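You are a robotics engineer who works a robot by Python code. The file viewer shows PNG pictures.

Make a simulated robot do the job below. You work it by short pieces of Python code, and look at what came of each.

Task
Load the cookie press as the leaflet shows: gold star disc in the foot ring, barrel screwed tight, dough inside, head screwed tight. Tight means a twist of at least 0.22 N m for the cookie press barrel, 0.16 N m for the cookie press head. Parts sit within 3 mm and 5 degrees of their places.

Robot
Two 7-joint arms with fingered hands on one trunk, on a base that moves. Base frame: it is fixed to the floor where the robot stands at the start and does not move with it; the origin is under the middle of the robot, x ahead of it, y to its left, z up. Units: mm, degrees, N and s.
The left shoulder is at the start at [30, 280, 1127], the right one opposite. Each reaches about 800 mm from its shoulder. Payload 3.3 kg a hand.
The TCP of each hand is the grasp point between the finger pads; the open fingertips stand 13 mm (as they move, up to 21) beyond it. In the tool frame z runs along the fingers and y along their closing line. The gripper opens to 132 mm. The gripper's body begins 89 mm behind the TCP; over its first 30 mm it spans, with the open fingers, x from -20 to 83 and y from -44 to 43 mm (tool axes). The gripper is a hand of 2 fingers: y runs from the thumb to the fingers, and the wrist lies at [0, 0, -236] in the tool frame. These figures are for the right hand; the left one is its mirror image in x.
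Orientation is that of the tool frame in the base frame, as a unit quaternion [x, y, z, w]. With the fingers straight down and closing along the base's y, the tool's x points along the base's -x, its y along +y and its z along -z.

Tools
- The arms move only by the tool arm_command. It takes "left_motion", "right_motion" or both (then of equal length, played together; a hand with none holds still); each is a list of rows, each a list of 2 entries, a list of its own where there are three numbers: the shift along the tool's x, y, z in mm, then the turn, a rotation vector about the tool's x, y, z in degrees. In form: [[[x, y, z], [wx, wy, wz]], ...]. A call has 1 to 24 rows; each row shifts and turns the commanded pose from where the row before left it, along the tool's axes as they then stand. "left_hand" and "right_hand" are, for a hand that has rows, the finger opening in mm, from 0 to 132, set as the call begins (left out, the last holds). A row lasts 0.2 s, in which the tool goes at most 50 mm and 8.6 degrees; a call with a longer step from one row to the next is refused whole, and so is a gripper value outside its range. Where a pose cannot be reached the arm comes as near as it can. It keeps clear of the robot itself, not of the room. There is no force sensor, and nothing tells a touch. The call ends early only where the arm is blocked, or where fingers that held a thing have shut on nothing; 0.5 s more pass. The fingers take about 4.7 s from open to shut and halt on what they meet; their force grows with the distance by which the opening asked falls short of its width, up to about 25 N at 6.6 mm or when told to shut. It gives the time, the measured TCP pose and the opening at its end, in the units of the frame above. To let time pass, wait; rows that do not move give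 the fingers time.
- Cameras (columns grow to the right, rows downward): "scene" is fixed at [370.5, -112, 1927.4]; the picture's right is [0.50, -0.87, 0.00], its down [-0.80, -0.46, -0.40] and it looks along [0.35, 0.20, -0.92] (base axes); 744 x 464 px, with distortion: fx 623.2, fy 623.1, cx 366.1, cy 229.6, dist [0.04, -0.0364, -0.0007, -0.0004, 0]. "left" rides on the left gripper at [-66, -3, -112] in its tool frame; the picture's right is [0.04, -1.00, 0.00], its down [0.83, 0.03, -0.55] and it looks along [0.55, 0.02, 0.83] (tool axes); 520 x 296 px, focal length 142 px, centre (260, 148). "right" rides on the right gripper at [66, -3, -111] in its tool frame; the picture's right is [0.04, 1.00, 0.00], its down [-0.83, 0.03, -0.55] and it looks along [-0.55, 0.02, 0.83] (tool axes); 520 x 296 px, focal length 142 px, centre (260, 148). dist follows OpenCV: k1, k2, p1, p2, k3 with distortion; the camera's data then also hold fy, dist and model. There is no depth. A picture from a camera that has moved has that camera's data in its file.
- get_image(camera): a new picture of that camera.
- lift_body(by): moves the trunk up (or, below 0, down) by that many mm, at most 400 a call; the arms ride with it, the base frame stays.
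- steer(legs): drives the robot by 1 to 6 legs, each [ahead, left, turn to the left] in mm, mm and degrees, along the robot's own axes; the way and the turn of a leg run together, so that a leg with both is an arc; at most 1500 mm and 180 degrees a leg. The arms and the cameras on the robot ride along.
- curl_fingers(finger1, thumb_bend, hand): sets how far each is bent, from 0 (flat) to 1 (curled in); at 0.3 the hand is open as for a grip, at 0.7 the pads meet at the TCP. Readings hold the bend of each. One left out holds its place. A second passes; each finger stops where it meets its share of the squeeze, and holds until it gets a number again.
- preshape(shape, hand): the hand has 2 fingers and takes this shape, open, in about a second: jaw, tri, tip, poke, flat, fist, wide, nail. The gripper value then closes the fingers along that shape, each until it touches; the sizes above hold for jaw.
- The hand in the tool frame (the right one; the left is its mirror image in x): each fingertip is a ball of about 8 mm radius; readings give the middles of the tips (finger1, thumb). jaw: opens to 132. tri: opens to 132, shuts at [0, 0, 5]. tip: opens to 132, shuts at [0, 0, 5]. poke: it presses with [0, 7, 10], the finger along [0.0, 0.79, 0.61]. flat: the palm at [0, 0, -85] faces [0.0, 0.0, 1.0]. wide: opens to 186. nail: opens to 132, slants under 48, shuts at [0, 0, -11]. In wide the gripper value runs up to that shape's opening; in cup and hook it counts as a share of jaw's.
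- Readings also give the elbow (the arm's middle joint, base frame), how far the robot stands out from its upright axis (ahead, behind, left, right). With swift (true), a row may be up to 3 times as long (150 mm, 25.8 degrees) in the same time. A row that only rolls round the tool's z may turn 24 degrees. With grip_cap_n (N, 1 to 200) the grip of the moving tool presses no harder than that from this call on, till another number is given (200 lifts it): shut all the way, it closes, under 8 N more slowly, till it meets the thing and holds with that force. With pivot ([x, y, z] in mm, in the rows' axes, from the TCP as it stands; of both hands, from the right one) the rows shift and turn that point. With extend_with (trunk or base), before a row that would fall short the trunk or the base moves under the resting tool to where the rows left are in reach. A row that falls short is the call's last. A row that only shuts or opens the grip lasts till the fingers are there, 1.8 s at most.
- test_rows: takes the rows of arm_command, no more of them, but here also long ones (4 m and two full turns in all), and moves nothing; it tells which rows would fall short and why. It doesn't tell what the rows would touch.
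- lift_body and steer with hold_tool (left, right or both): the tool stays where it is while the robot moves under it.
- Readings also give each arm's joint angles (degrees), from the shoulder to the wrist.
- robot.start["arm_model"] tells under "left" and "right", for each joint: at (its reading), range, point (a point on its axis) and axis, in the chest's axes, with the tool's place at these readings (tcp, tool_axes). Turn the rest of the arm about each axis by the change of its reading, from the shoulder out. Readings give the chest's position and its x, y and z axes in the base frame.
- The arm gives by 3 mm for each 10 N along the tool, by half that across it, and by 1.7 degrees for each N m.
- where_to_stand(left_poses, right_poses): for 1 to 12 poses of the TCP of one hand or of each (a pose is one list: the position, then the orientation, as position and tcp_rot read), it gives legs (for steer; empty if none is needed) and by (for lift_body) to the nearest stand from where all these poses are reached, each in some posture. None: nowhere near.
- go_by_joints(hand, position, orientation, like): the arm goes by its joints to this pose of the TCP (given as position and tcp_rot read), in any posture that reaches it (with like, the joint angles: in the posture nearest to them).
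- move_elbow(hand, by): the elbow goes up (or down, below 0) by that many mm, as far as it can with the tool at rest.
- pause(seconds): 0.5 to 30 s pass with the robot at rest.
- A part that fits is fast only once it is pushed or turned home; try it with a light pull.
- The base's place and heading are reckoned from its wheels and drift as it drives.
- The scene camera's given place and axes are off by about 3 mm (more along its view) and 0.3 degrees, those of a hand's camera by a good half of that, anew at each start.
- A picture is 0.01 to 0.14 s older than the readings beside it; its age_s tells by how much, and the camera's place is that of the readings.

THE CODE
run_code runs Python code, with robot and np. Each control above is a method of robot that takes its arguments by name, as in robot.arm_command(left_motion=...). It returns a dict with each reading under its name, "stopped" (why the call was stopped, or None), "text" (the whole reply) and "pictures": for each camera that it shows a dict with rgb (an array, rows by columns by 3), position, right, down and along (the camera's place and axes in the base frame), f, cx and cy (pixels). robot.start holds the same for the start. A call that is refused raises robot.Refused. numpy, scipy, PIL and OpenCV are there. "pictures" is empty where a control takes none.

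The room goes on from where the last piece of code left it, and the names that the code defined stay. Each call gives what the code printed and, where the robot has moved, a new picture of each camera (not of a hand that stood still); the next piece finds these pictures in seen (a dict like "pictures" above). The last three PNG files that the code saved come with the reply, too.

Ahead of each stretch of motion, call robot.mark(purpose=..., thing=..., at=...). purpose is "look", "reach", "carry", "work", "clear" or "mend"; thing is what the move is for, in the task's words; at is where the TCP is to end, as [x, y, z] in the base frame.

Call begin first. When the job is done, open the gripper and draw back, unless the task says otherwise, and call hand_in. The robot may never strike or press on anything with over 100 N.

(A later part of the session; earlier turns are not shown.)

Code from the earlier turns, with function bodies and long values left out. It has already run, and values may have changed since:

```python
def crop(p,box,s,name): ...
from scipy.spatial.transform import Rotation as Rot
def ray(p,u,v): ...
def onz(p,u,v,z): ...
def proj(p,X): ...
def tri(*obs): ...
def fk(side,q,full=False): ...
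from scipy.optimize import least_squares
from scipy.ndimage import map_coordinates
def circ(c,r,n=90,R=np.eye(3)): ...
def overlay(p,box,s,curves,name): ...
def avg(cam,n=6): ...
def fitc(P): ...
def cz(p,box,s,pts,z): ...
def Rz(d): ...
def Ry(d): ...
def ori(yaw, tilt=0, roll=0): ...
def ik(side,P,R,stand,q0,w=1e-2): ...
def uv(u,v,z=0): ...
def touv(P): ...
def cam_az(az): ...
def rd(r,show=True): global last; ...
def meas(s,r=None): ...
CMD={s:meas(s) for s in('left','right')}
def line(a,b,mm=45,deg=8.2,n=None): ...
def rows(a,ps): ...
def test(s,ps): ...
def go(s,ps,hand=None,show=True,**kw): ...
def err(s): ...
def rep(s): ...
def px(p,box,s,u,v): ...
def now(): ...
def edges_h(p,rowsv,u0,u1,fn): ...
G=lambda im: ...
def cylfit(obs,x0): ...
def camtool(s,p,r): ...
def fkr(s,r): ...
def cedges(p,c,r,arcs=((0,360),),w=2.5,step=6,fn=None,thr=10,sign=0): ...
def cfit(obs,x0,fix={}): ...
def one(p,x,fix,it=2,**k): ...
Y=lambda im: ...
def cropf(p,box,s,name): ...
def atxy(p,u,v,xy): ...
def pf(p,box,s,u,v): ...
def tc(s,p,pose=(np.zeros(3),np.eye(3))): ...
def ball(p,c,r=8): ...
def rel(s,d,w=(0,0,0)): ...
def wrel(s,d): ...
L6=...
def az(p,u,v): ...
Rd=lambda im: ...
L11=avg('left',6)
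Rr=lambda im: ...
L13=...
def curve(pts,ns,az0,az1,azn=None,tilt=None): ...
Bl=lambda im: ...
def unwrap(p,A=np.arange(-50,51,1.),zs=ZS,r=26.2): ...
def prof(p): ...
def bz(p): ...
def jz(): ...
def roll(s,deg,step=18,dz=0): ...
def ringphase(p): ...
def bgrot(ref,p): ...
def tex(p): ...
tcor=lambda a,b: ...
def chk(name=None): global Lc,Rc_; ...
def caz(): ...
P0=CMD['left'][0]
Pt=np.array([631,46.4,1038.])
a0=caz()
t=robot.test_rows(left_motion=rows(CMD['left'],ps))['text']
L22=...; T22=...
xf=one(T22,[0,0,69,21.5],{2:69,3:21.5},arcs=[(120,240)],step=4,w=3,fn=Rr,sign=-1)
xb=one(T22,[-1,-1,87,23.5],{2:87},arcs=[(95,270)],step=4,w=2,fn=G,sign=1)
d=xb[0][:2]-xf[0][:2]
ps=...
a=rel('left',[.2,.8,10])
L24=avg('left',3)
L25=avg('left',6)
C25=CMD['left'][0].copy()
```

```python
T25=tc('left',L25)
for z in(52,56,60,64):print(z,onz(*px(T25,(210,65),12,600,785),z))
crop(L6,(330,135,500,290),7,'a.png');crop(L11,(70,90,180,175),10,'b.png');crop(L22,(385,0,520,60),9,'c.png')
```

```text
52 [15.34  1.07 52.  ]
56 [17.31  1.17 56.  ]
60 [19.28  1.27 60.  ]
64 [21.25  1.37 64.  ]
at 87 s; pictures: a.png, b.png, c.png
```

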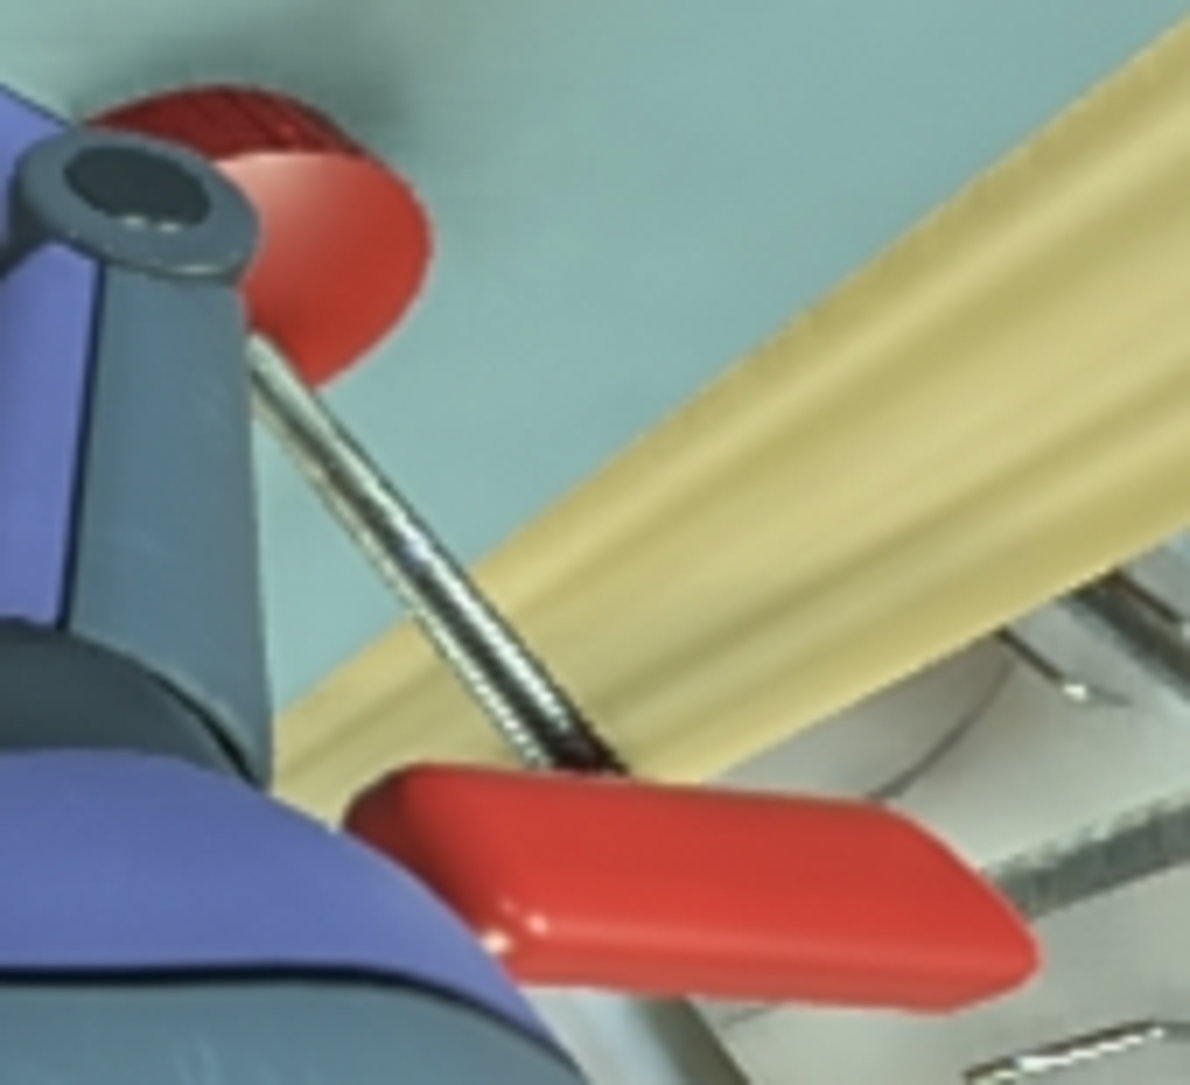

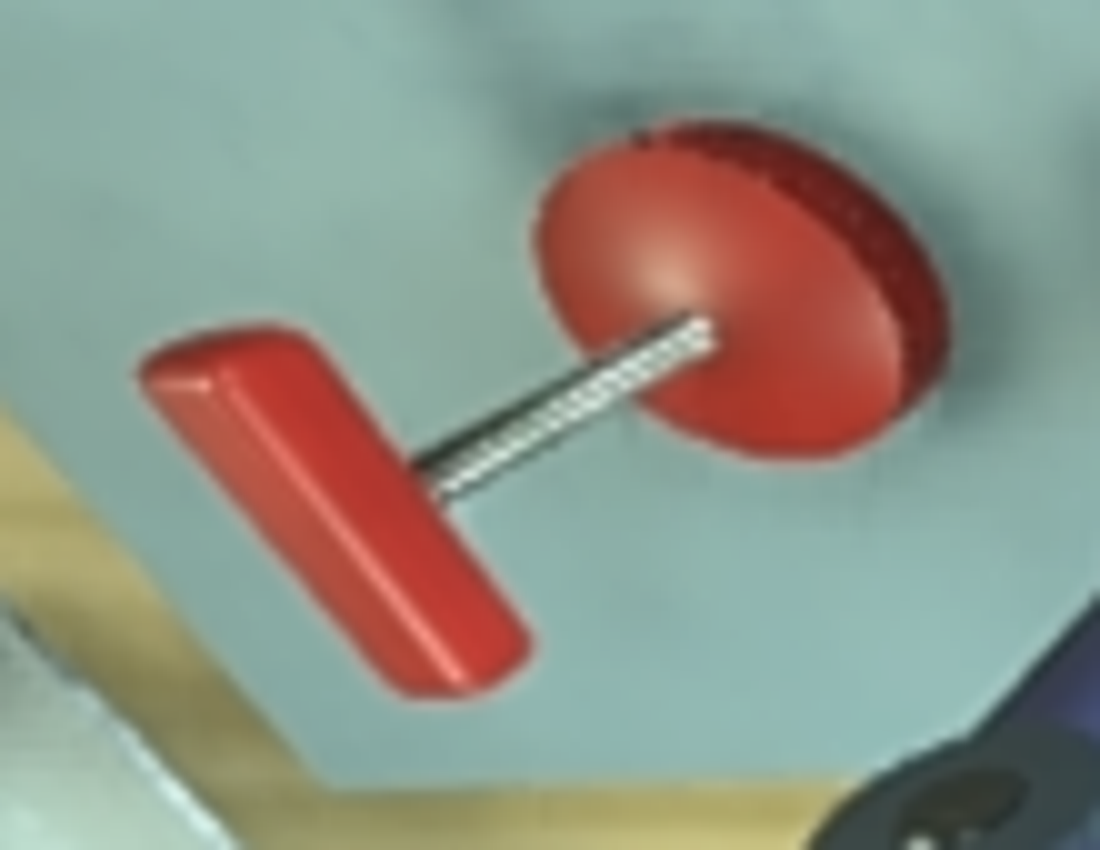

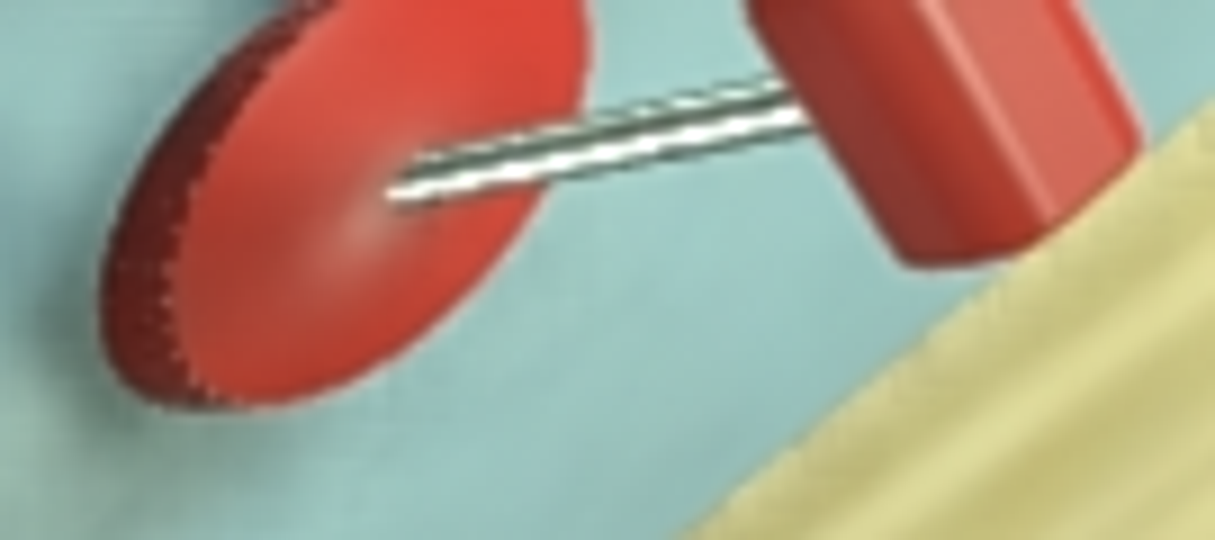

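```python
P0=CMD['left'][0];Ph=np.array([761,304,966.])
ps=curve([P0,P0+[4,10,12],[735,270,985],Ph],[2,12,4],caz(),278)
t=robot.test_rows(left_motion=rows(CMD['left'],ps+[(Ph-[0,0,36],ps[-1][1]),(Ph-[10,5,0],ps[-1][1]),(np.array([700,200,1040.]),cam_az(270)),(np.array([631,48,1075.]),cam_az(258))]))['text'];print(t)
if t.startswith('every'):
    robot.mark(purpose='reach',thing='cookie press head',at=[761,305,931])
    r=go('left',ps,hand=74)
    L26=avg('left',6);sc26=avg('scene',6);T26=tc('left',L26)
    crop(L26,(200,65,320,165),11,'a.png');crop(sc26,(320,270,430,380),8,'b.png')
```

```text
every row is in reach
left fingertips at the last pose, as now bent (base frame): [[662.0, 41.0, 1071.0], [595.0, 55.0, 1071.0]]
left t 92.0 stop None [759.2, 304.1, 968.2] err [-1.8  0.1  2.2] [0.0, 0.0, 0.03] open 72.6 q [109.6, 11.0, -140.7, 36.5, -75.0, 47.9, 130.4]
at 92 s; pictures: scene, left, a.png, b.png
```

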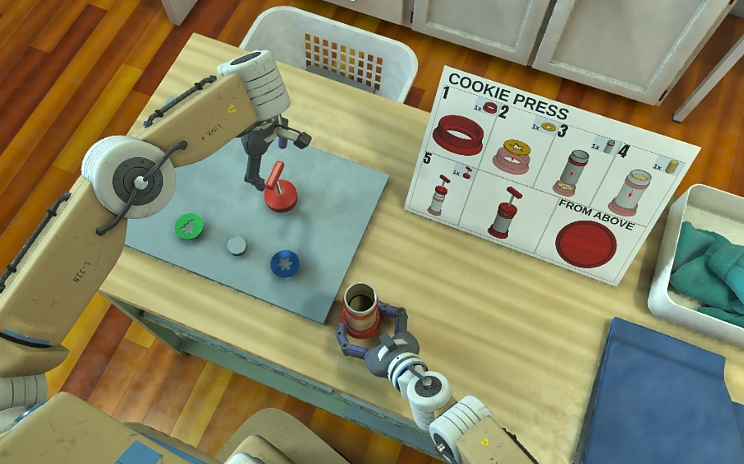

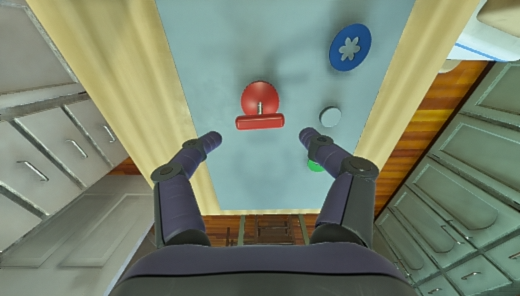

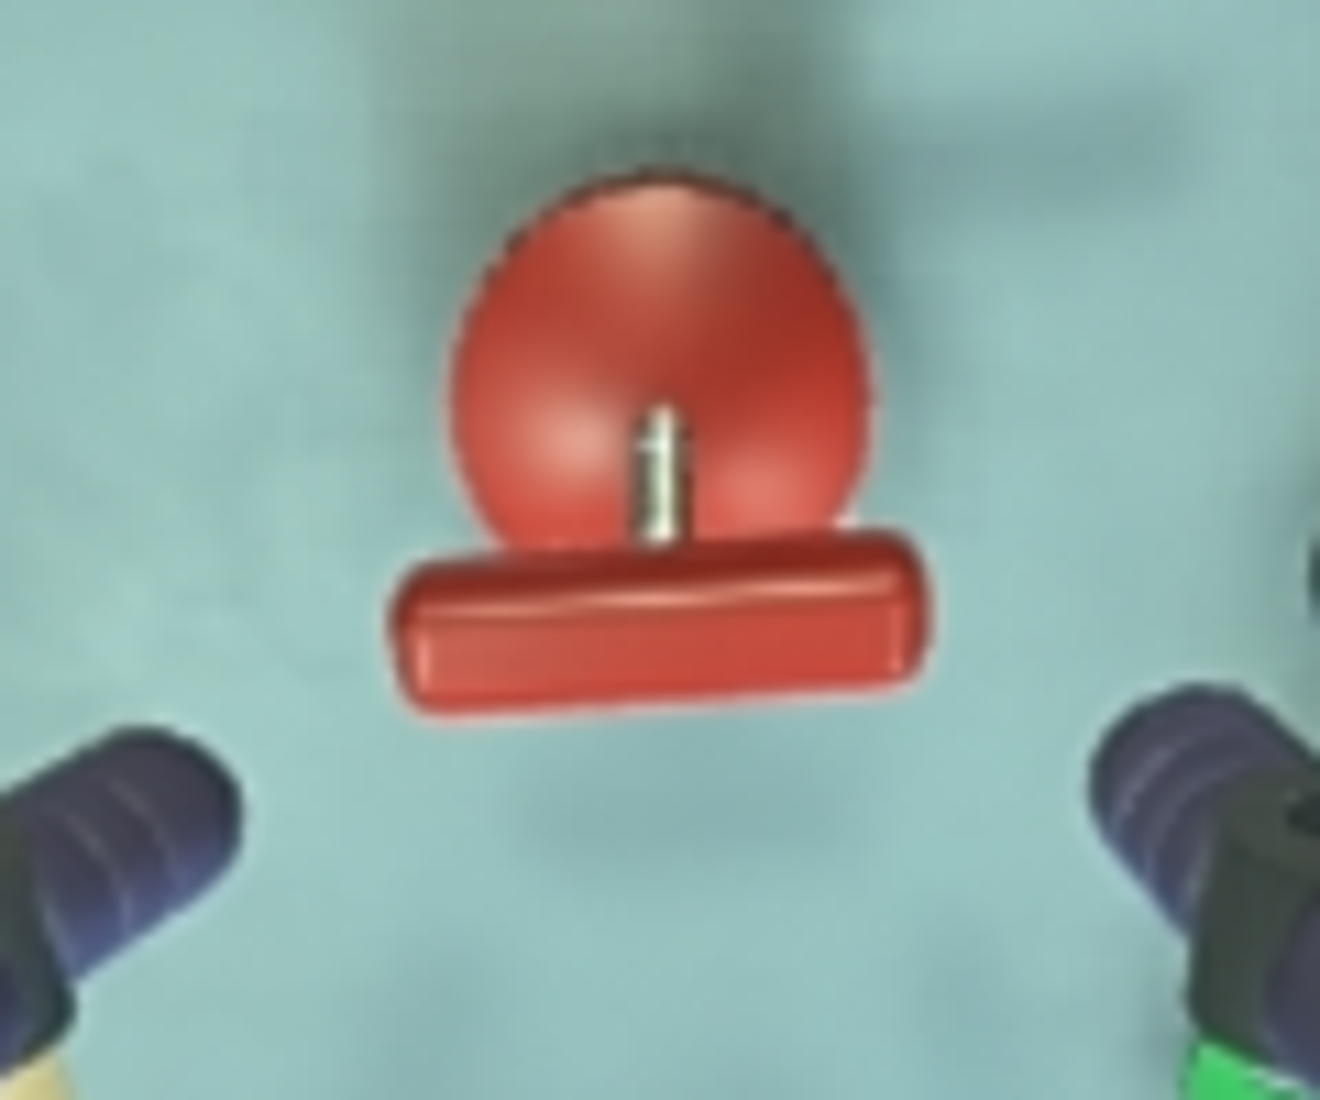

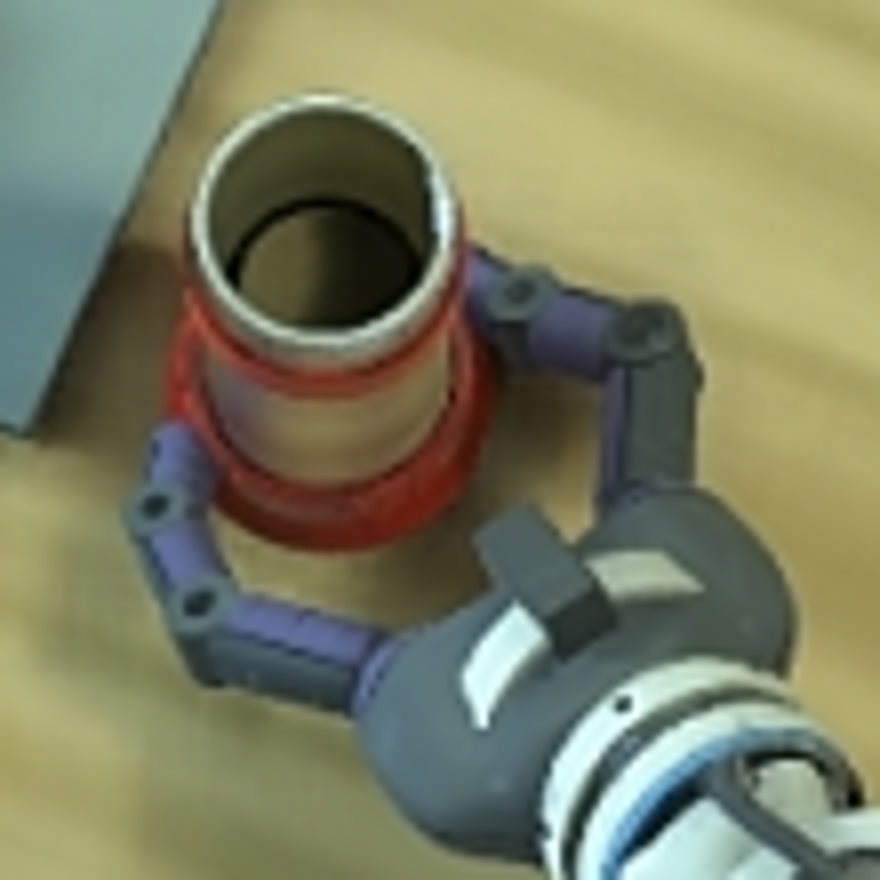

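```python
from scipy.spatial import ConvexHull
def rbox(x,rr=4):
    cx,cy,cz_,yaw,l,w,h=x;D=Rot.random(300,random_state=1).apply([0,0,1])
    return np.array([cx,cy,cz_])+(np.sign(D)*(np.array([l,w,h])/2-rr)+D*rr)@Rz(yaw).T
def hull(p,x): U=proj(p,rbox(x));return ConvexHull(U),U
def boxedges(p,x,w=4):
    h,U=hull(p,x);V=U[h.vertices];V=np.vstack([V,V[:1]]);s=np.r_[0,np.cumsum(np.linalg.norm(np.diff(V,axis=0),axis=1))]
    im=Rd(p['rgb'].astype(float));g=G(p['rgb'].astype(float));out=[];t=np.arange(-w,w,.1)
    for k in np.arange(0,s[-1],1.5):
        u=np.array([np.interp(k,s,V[:,0]),np.interp(k,s,V[:,1])]);n=h.equations[np.argmax(h.equations@np.r_[u,1]),:2]
        S_=lambda im,t:map_coordinates(im,[u[1]+t*n[1],u[0]+t*n[0]],order=1)
        f=S_(im,t)
        if f[0]>50 and f[-1]<12:
            i=np.argmax(f<(max(f[:30].mean(),60)*.8+f[-1])/2);out.append(u+t[i]*n)
    return np.array(out)
def boxfit(ps_,x0,free):
    x=np.array(x0,float)
    for it in range(2):
        Es=[boxedges(p,x) for p in ps_]
        def f(y):
            z=x.copy();z[free]=y;return np.concatenate([(np.c_[E,np.ones(len(E))]@hull(p,z)[0].equations.T).max(1) for p,E in zip(ps_,Es)])
        r=least_squares(f,x[free],loss='soft_l1',f_scale=.3,diff_step=None);x[free]=r.x
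    return x,np.median(np.abs(r.fun)).round(2),[len(E) for E in Es]
x0=[760,304,926,8,57,15,16]
for vs in([L26,L11],[L26,L13],[L26,L11,L13,sc26]):
    xh,e,n=boxfit(vs,x0,list(range(7)));print(xh,e,n)
print(L26['position'],camtool('left',L26,last))
zt_=L26['position'][2]-112-xh[2]
print(boxfit([T26],[0,0,zt_,90,*xh[4:]],[0,1,3,4,5]),boxfit([T26],[0,0,zt_,90,*xh[4:]],[0,1,2,3]))
for z in(118,122):print('cap',one(T26,[0,0,z,31],{2:z},arcs=[(60,150),(210,300)],step=4,w=2.5,fn=G,sign=1)[:2])
```

```text
[760.2  304.32 923.48   9.69  56.7   15.53  14.57] 0.07 [60, 79]
[760.4  304.37 923.4    9.8   56.52  15.65  14.59] 0.07 [60, 98]
[760.39 304.27 923.37   9.75  56.48  16.09  14.31] 0.08 [59, 79, 98, 39]
[ 766.1  238.1 1080.8] ([-66.32, -2.38, -112.6], [-26.62, 25.55, -84.92])
(array([ 1.12,  0.47, 45.43, 88.14, 57.21, 15.71, 14.31]), np.float64(0.08), [59]) (array([ 0.56,  0.47, 44.52, 87.97, 56.48, 16.09, 14.31]), np.float64(0.08), [59])
cap (array([ -1.61,   0.49, 118.  ,  30.82]), 0.34)
cap (array([ -0.49,   0.55, 122.  ,  31.36]), 0.35)
at 92 s; pictures: none, as the robot has not moved
```

```python
r=go('left',line(CMD['left'],rel('left',[.8,.3,39.8],[0,0,-2]),n=4),hand=67)
L27=avg('left',4);xb,e,n=boxfit([tc('left',L27)],[0,0,5,90,*xh[4:]],[0,1,2,3]);print(xb,e,n)
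crop(L27,(200,70,320,170),9,'b.png')
if abs(xb[0]+.2)<1.3 and abs(xb[1])<2 and abs(xb[2]-4.8)<1.6:
    r=go('left',[CMD['left']],hand=0,grip_cap_n=16)
    L28=avg('left',6);T28=tc('left',L28);crop(L28,(200,70,320,170),11,'a.png')
    print('cap',one(T28,[0,0,84,31],{2:84},arcs=[(60,150),(210,300)],step=4,w=2.5,fn=G,sign=1)[:2])
```

```text
left t 93.5 stop None [760.5, 305.3, 926.4] err [-0.69  0.47  0.2 ] [0.32, 0.03, 0.14] open 66.4 q [104.4, 12.6, -135.4, 36.2, -73.5, 41.1, 133.2]
[-0.36 -0.39  4.39 90.23 56.48 16.09 14.31] 0.1 [81]
left t 94.7 stop None [760.6, 305.1, 926.2] err [-0.59  0.27  0.  ] [0.32, 0.03, 0.14] open 52.3 q [104.4, 12.6, -135.4, 36.2, -73.5, 41.1, 133.2]
cap (array([-1.3 ,  0.12, 84.  , 32.  ]), 0.33)
at 95 s; pictures: scene, left, b.png, a.png
```

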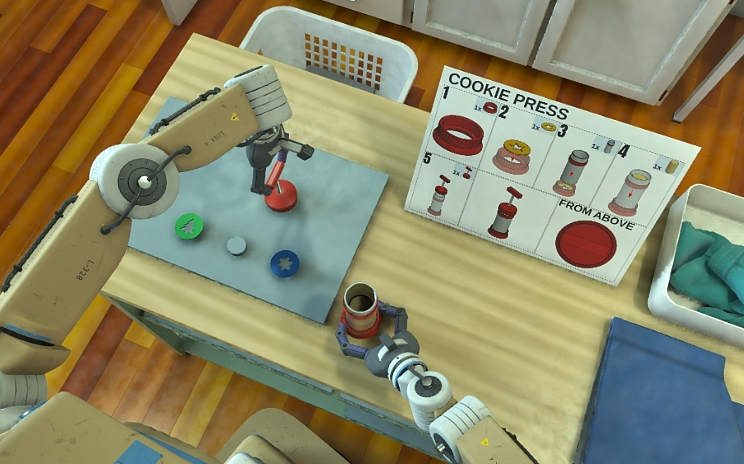

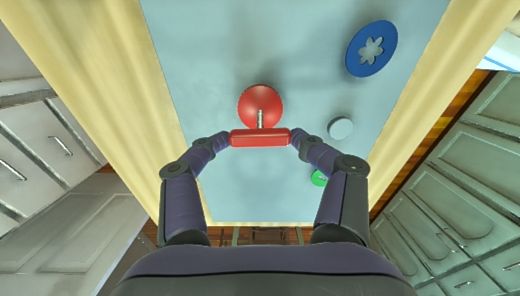

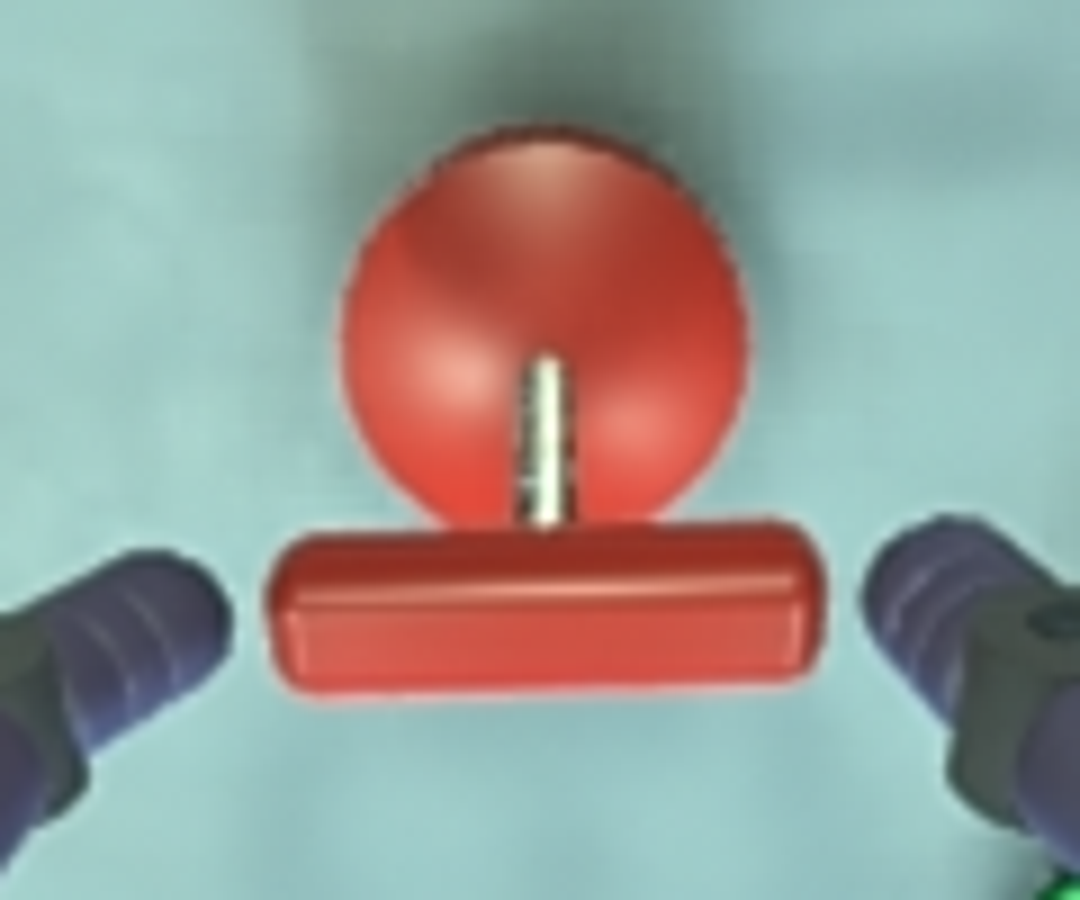

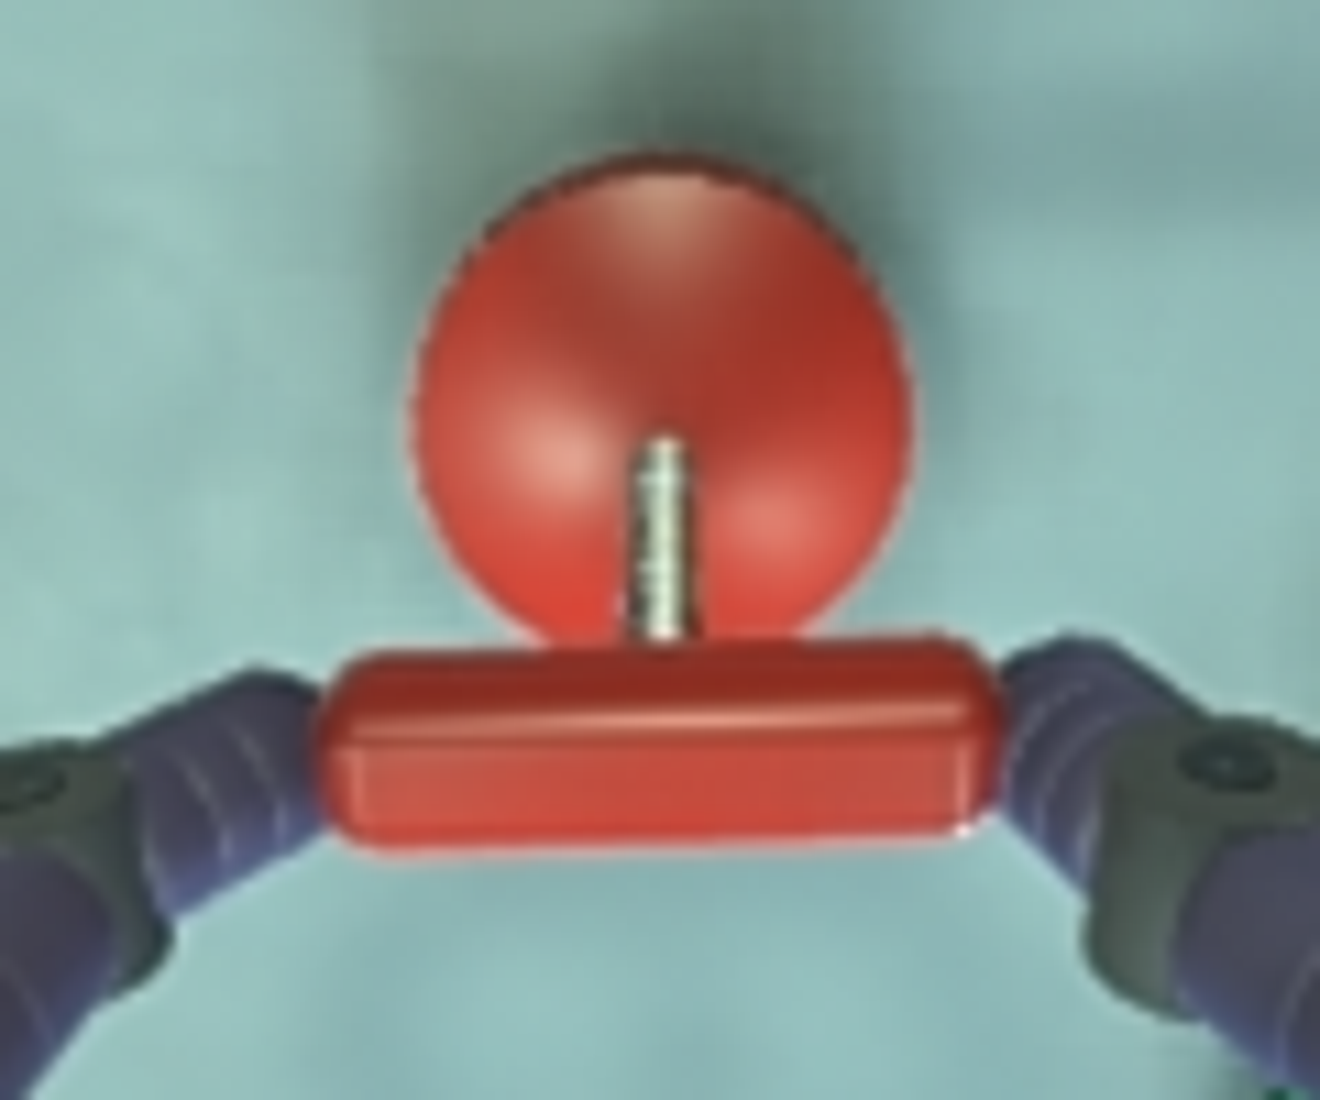

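```python
P0=CMD['left'][0];Pt=np.array([631.4,48.6,1066.])
ps=curve([P0,P0+[-1,0,16],P0+[-25,-25,65],[690,195,1055],[645,95,1080],Pt+[1,6,12],Pt],[2,2,3,4,2,2],caz(),256,azn=(2,13))
print(max(np.linalg.norm(x[0]) for x in rows(CMD['left'],ps)))
t=robot.test_rows(left_motion=rows(CMD['left'],ps))['text'];print(t)
if t.startswith('every'):
    robot.mark(purpose='carry',thing='cookie press head',at=[629,48,1042])
    r=go('left',ps)
    L29=avg('left',6);sc29=avg('scene',6);T29=tc('left',L29)
    crop(L29,(215,55,305,155),12,'a.png');crop(sc29,(320,250,430,360),10,'b.png')
```

```text
42.288989808223135
every row is in reach
left fingertips at the last pose, as now bent (base frame): [[663.0, 40.0, 1062.0], [597.0, 57.0, 1063.0]]
left t 98.7 stop None [629.6, 49.6, 1066.4] err [-1.8  1.   0.4] [-0.09, -0.07, 0.19] open 52.3 q [129.0, -10.8, -122.2, 60.0, -76.0, 50.9, 151.0]
at 99 s; pictures: scene, left, a.png, b.png
```

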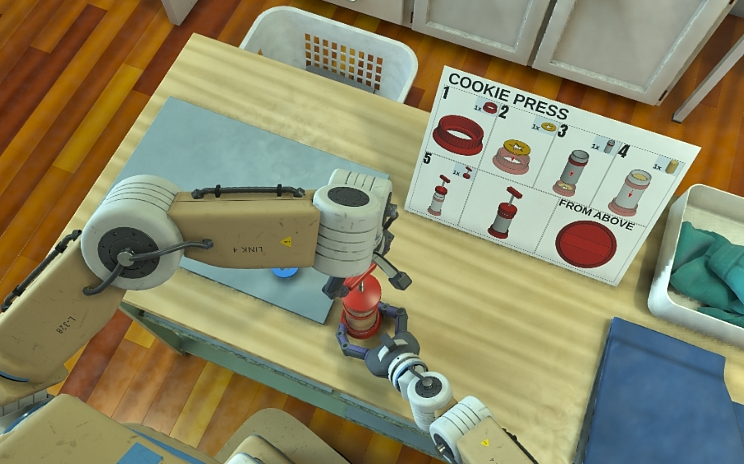

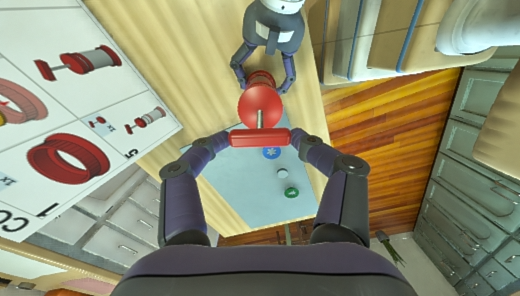

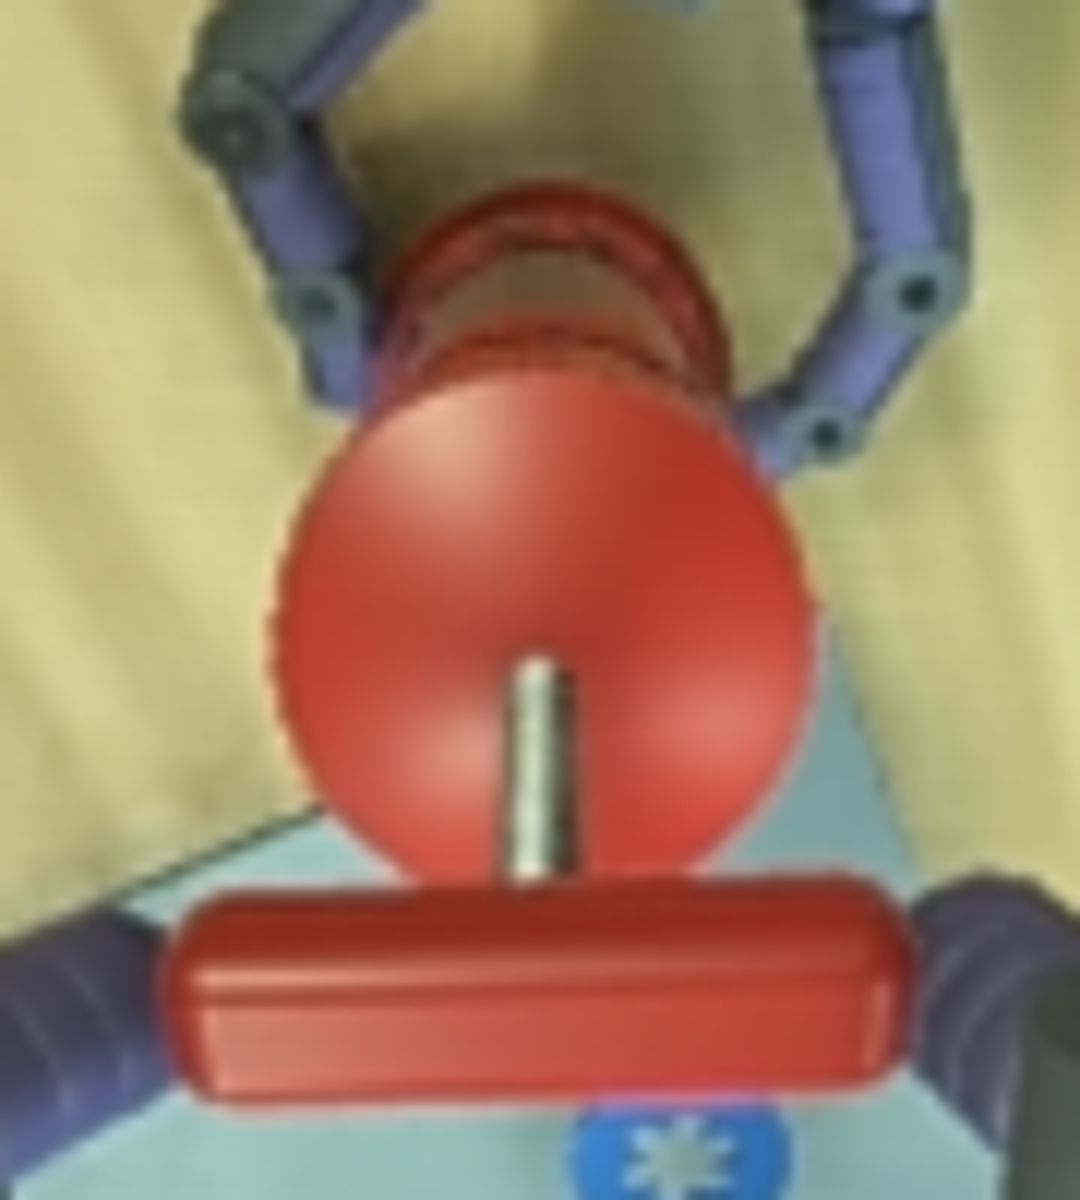

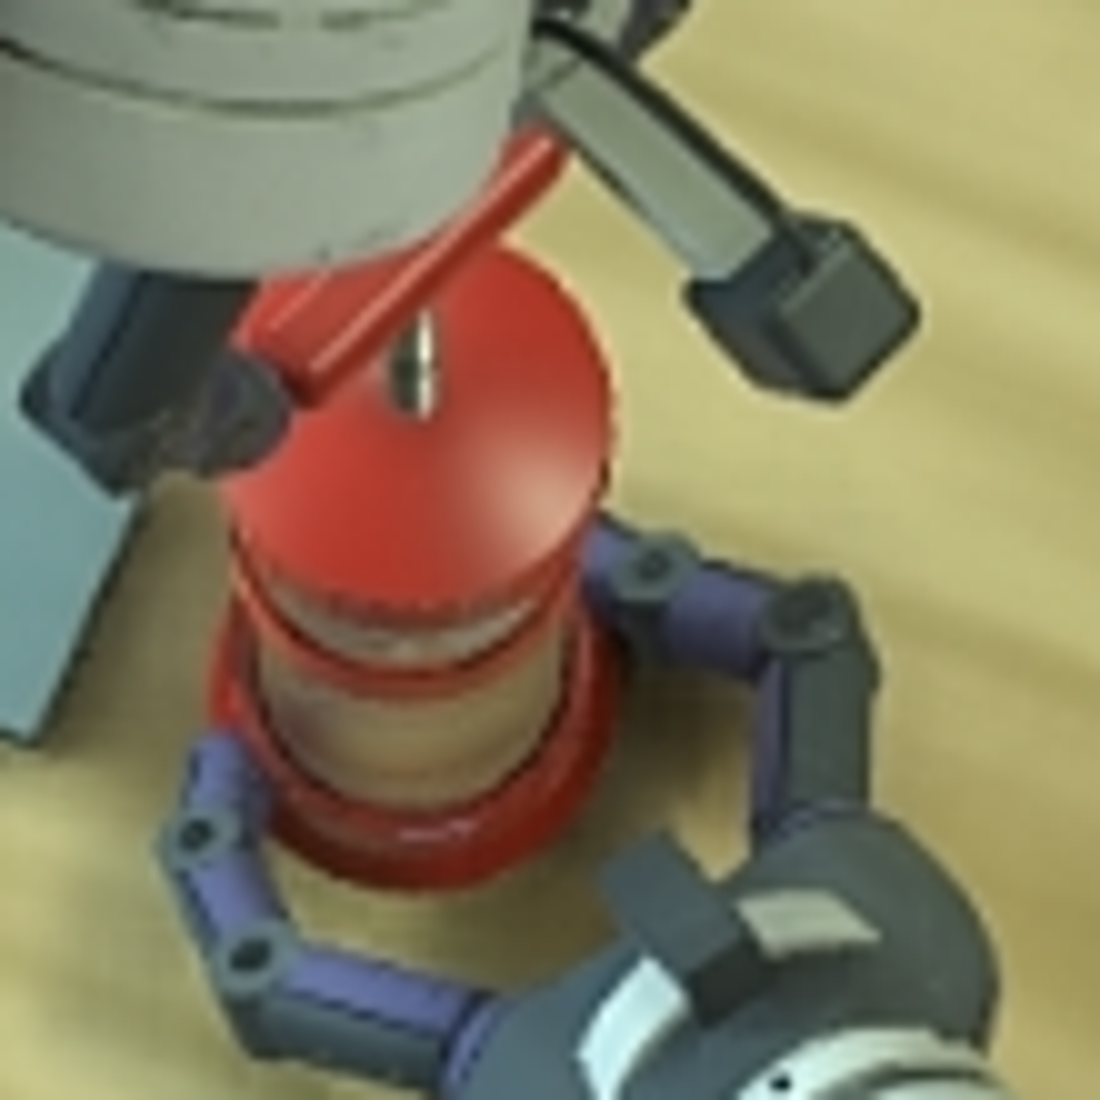

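```python
# cap edge height from the earlier oblique view
p11=[(533,240),(570,170),(650,147),(760,178),(850,255),(900,350),(890,420),(800,460),(680,432),(570,335)]
p11b=[(700,120),(800,142),(890,215),(948,310),(940,370)]
for z in(843,846,849):print(z,cz(L11,(70,90),10,p11,z))
for z in(827,830):print(z,cz(L11,(70,90),10,p11b,z))
xb=one(sc26,[627,47,952,23.5],{2:952},w=2,fn=Bl,sign=1);print('barrel',xb[:2])
for z in(984,987):
    xc=one(sc29,[628,46,z,31],{2:z},arcs=[(-100,0)],step=3,w=2,fn=Rd,sign=-1);print('cap',xc[:2],cz(sc29,(320,250),10,[(222,480),(275,562),(400,603),(500,590),(580,520),(614,420),(585,305),(510,243)],z))
print('rod foot',onz(*px(sc29,(320,250),10,415,397),997))
for p in(T28,T29):print('cap',one(p,[0,0,81,31],{2:81},arcs=[(35,125),(250,325)],step=4,w=2.5,fn=G,sign=1)[:2])
print('ring in',one(T29,[0,0,220,27],{2:220,3:26.5},arcs=[(130,230)],step=4,w=1.5,fn=G,sign=-1)[:2],'flange',one(T29,[0,0,243,36],{2:243,3:36},arcs=[(140,265)],step=4,w=2,fn=G,sign=1)[:2])
print('ref L22: ring in',one(T22,[-2,-2,192,27],{2:192,3:26.5},arcs=[(130,230)],step=4,w=1.5,fn=G,sign=-1)[:2],'flange',one(T22,[-2,-2,215,36],{2:215,3:36},arcs=[(100,125),(180,265)],step=4,w=2,fn=G,sign=1)[:2],'top was -2.2 -2.5')
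```

```text
843 [762.39 299.9   31.72]
846 [760.89 302.43  31.34]
849 [759.39 304.97  30.97]
827 [762.24 299.51  32.  ]
830 [760.83 301.89  31.65]
barrel (array([629.58,  47.72, 952.  ,  23.82]), 0.15)
cap (array([624.61,  50.23, 984.  ,  38.15]), 0.35) [630.81  46.83  32.23]
cap (array([623.92,  49.75, 987.  ,  37.97]), 0.3) [629.98  46.32  32.12]
rod foot [629.28  45.23 997.  ]
cap (array([-1.24,  0.14, 81.  , 31.36]), 0.06)
cap (array([-1.15,  0.2 , 81.  , 31.42]), 0.12)
ring in (array([ -1.56,  -0.31, 220.  ,  26.5 ]), 0.16) flange (array([ -0.76,  -0.51, 243.  ,  36.  ]), 0.18)
ref L22: ring in (array([ -3.  ,  -2.35, 192.  ,  26.5 ]), 0.18) flange (array([ -2.47,  -2.15, 215.  ,  36.  ]), 0.16) top was -2.2 -2.5
at 99 s; pictures: none, as the robot has not moved
```

```python
def hchk(name=None):
    global Lc,Rc_
    Lc=avg('left',4);Rc_=avg('right',8);T=tc('left',Lc)
    try:
        c=one(T,[-1,0,80,31.2],{2:80},arcs=[(35,110),(250,325)],step=5,w=2.5,fn=G,sign=1)[0]
        h=boxfit([T],[0,0,4.5,90,*xh[4:]],[2,3])[0][2:4]
    except Exception as e: c=h=None
    print('  cap',c,'handle z,yaw',h,'camz-112',round(Lc['position'][2]-112,1),'cmd z',CMD['left'][0][2].round(1),'give',bgrot(Rfree3,Rc_))
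    if name:crop(Lc,(215,55,305,155),11,name)
Rfree3=avg('right',10)
ps=[wrel('left',[-.4,1.4,-8]),wrel('left',[-.4,1.4,-15]),wrel('left',[-.4,1.4,-20]),wrel('left',[-.4,1.4,-24])]
r=go('left',ps);hchk('a.png');sc30=avg('scene',4);crop(sc30,(320,250,430,360),10,'b.png')
```

```text
left t 99.8 stop None [629.5, 50.9, 1043.4] err [-1.5  0.9  1.4] [-0.09, -0.07, 0.19] open 52.3 q [126.9, -8.4, -121.1, 65.3, -72.2, 46.5, 155.9]
  cap [-2.5   0.13 80.   31.35] handle z,yaw [ 4.75 90.5 ] camz-112 1042.9 cmd z 1042.0 give (np.float64(-0.003), np.float64(-0.002))
at 100 s; pictures: scene, left, a.png, b.png
```

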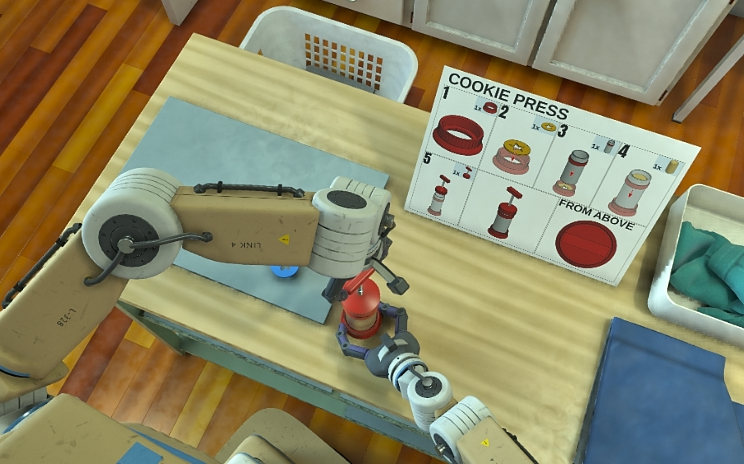

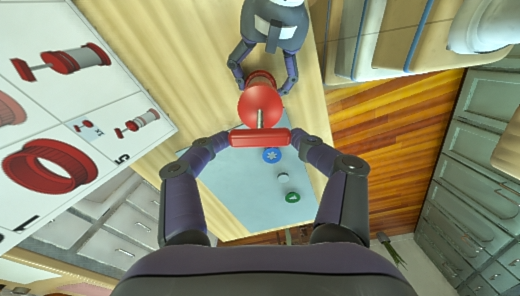

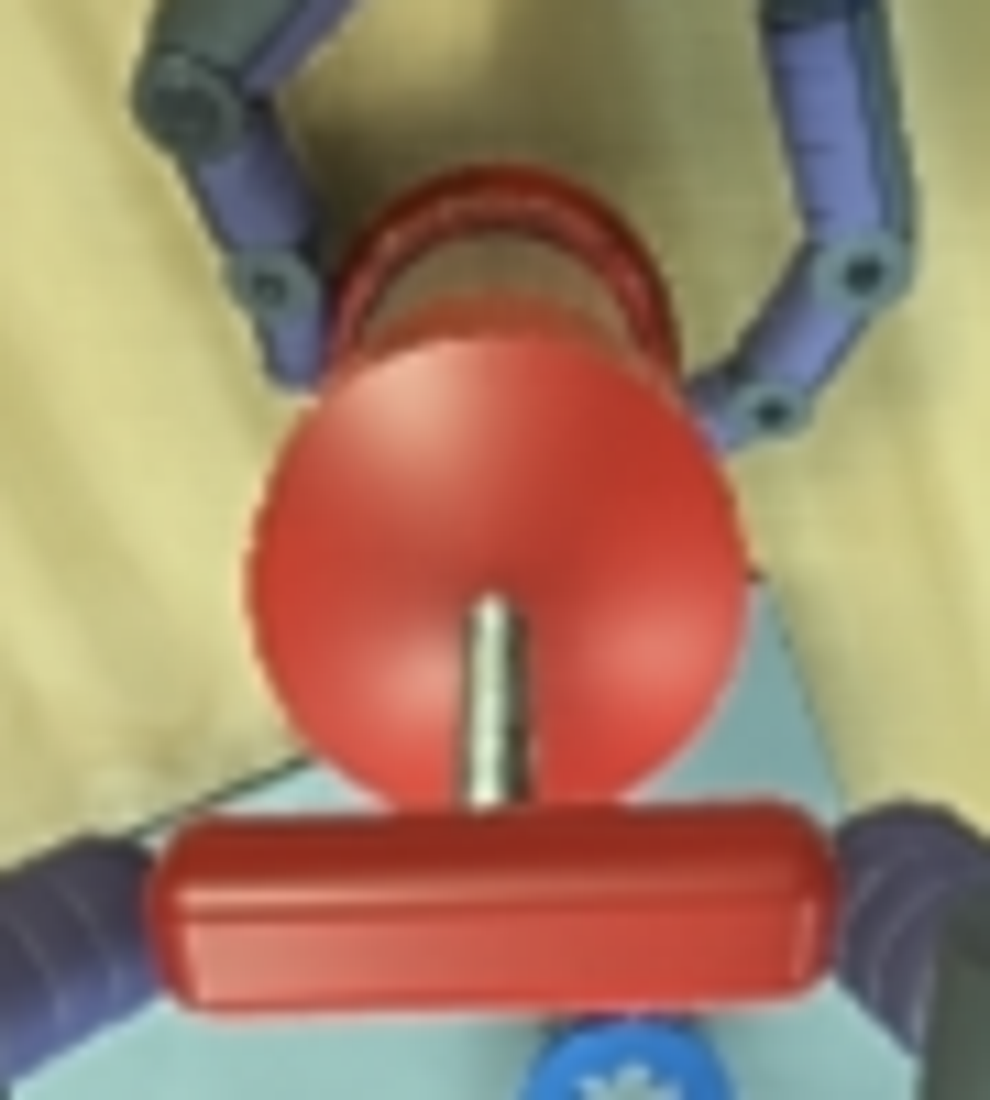

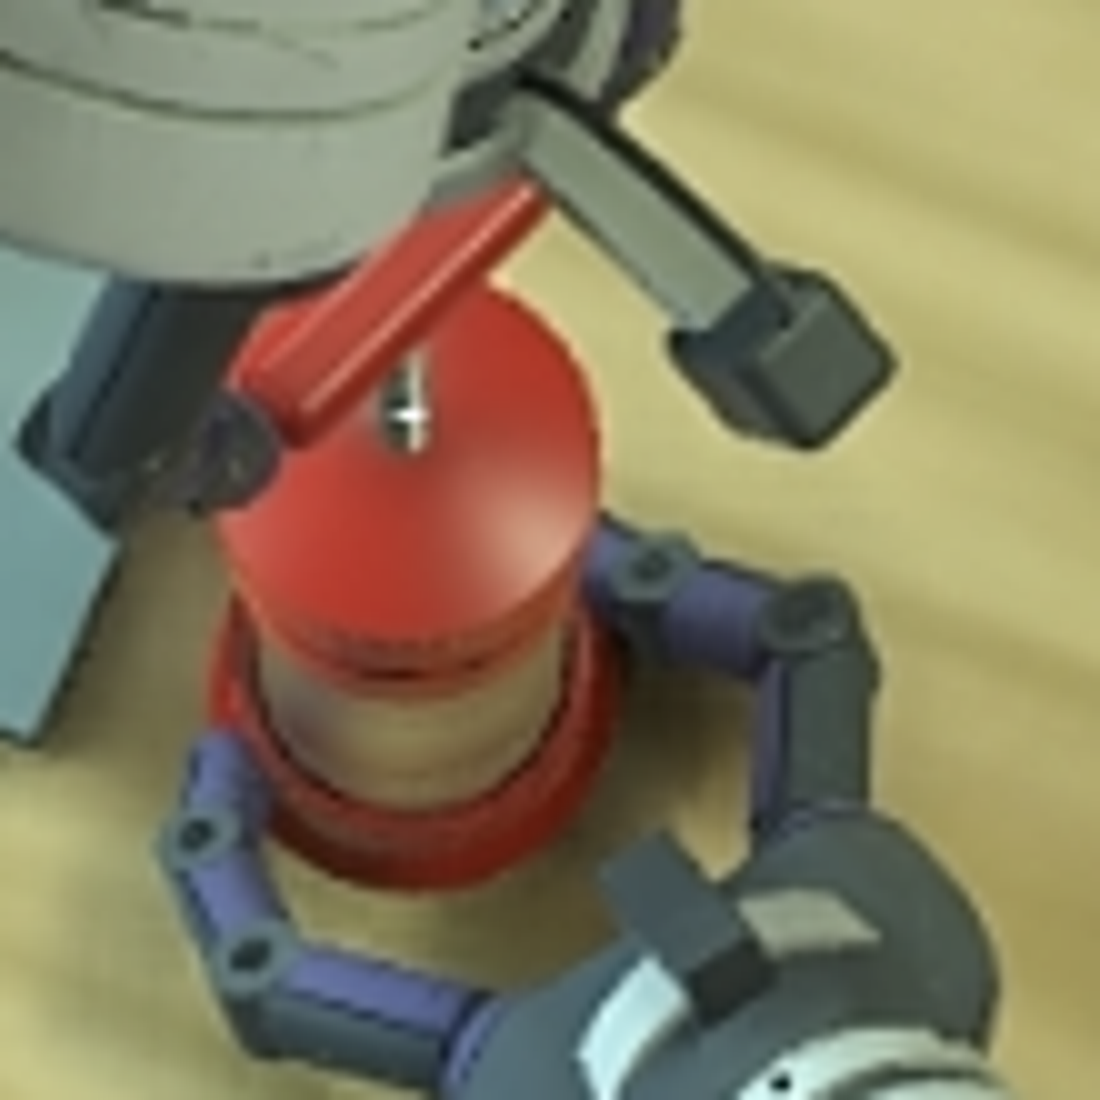

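```python
robot.mark(purpose='work',thing='cookie press head',at=[629,49,1035])
r=go('left',line(CMD['left'],rel('left',[-1.7,0,4]),n=2));hchk('a.png')
```

```text
left t 100.4 stop None [629.6, 49.2, 1043.7] err [-0.99  0.85  5.7 ] [0.07, -0.09, 0.19] open 52.5 q [126.7, -8.6, -121.1, 65.0, -72.2, 46.3, 156.0]
  cap [-0.92  0.19 80.   31.45] handle z,yaw [ 3.86 90.65] camz-112 1042.1 cmd z 1038.0 give (np.float64(-0.006), np.float64(-0.007))
at 100 s; pictures: scene, a.png
```

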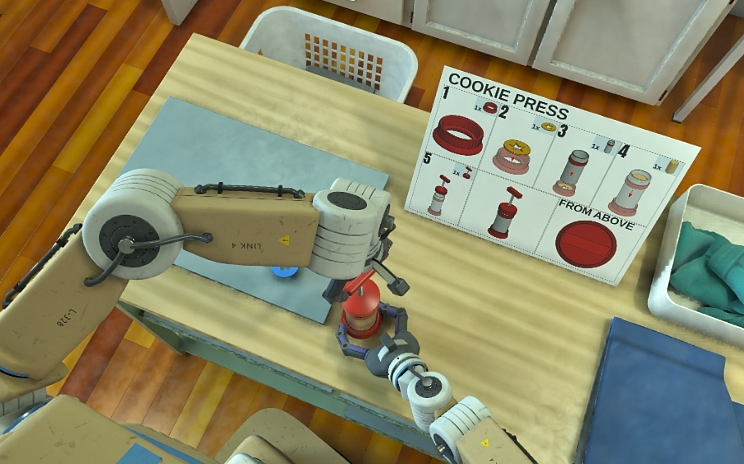

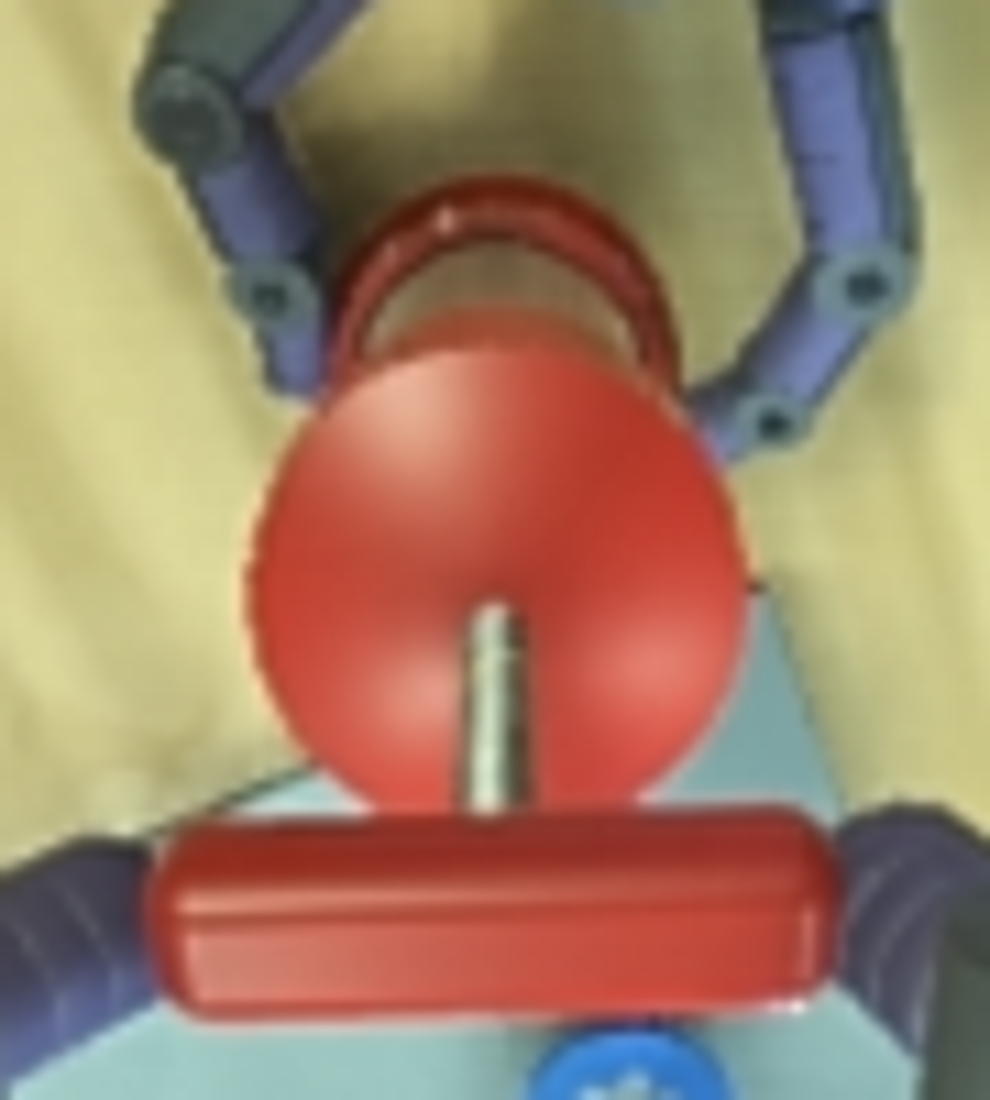

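```python
ps=roll('left',160,20);ps=[(p+[0,0,2.0],R) for p,R in ps]
r=go('left',ps);hchk('a.png')
sc31=avg('scene',4);crop(sc31,(320,250,430,360),10,'b.png')
test('left',roll('left',174,20))
```

```text
Traceback (most recent call last):
  File "code62", line 3, in <module>
    r=go('left',ps);hchk('a.png')
  File "code10", line 21, in go
    r=rd(robot.arm_command(**k,**kw),False);CMD[s]=(np.array(ps[-1][0],float),ps[-1][1])
         ~~~~~~~~~~~~~~~~~^^^^^^^^^^
Refused: row 1 steps farther than a row can; nothing moved
at 100 s; pictures: scene
```

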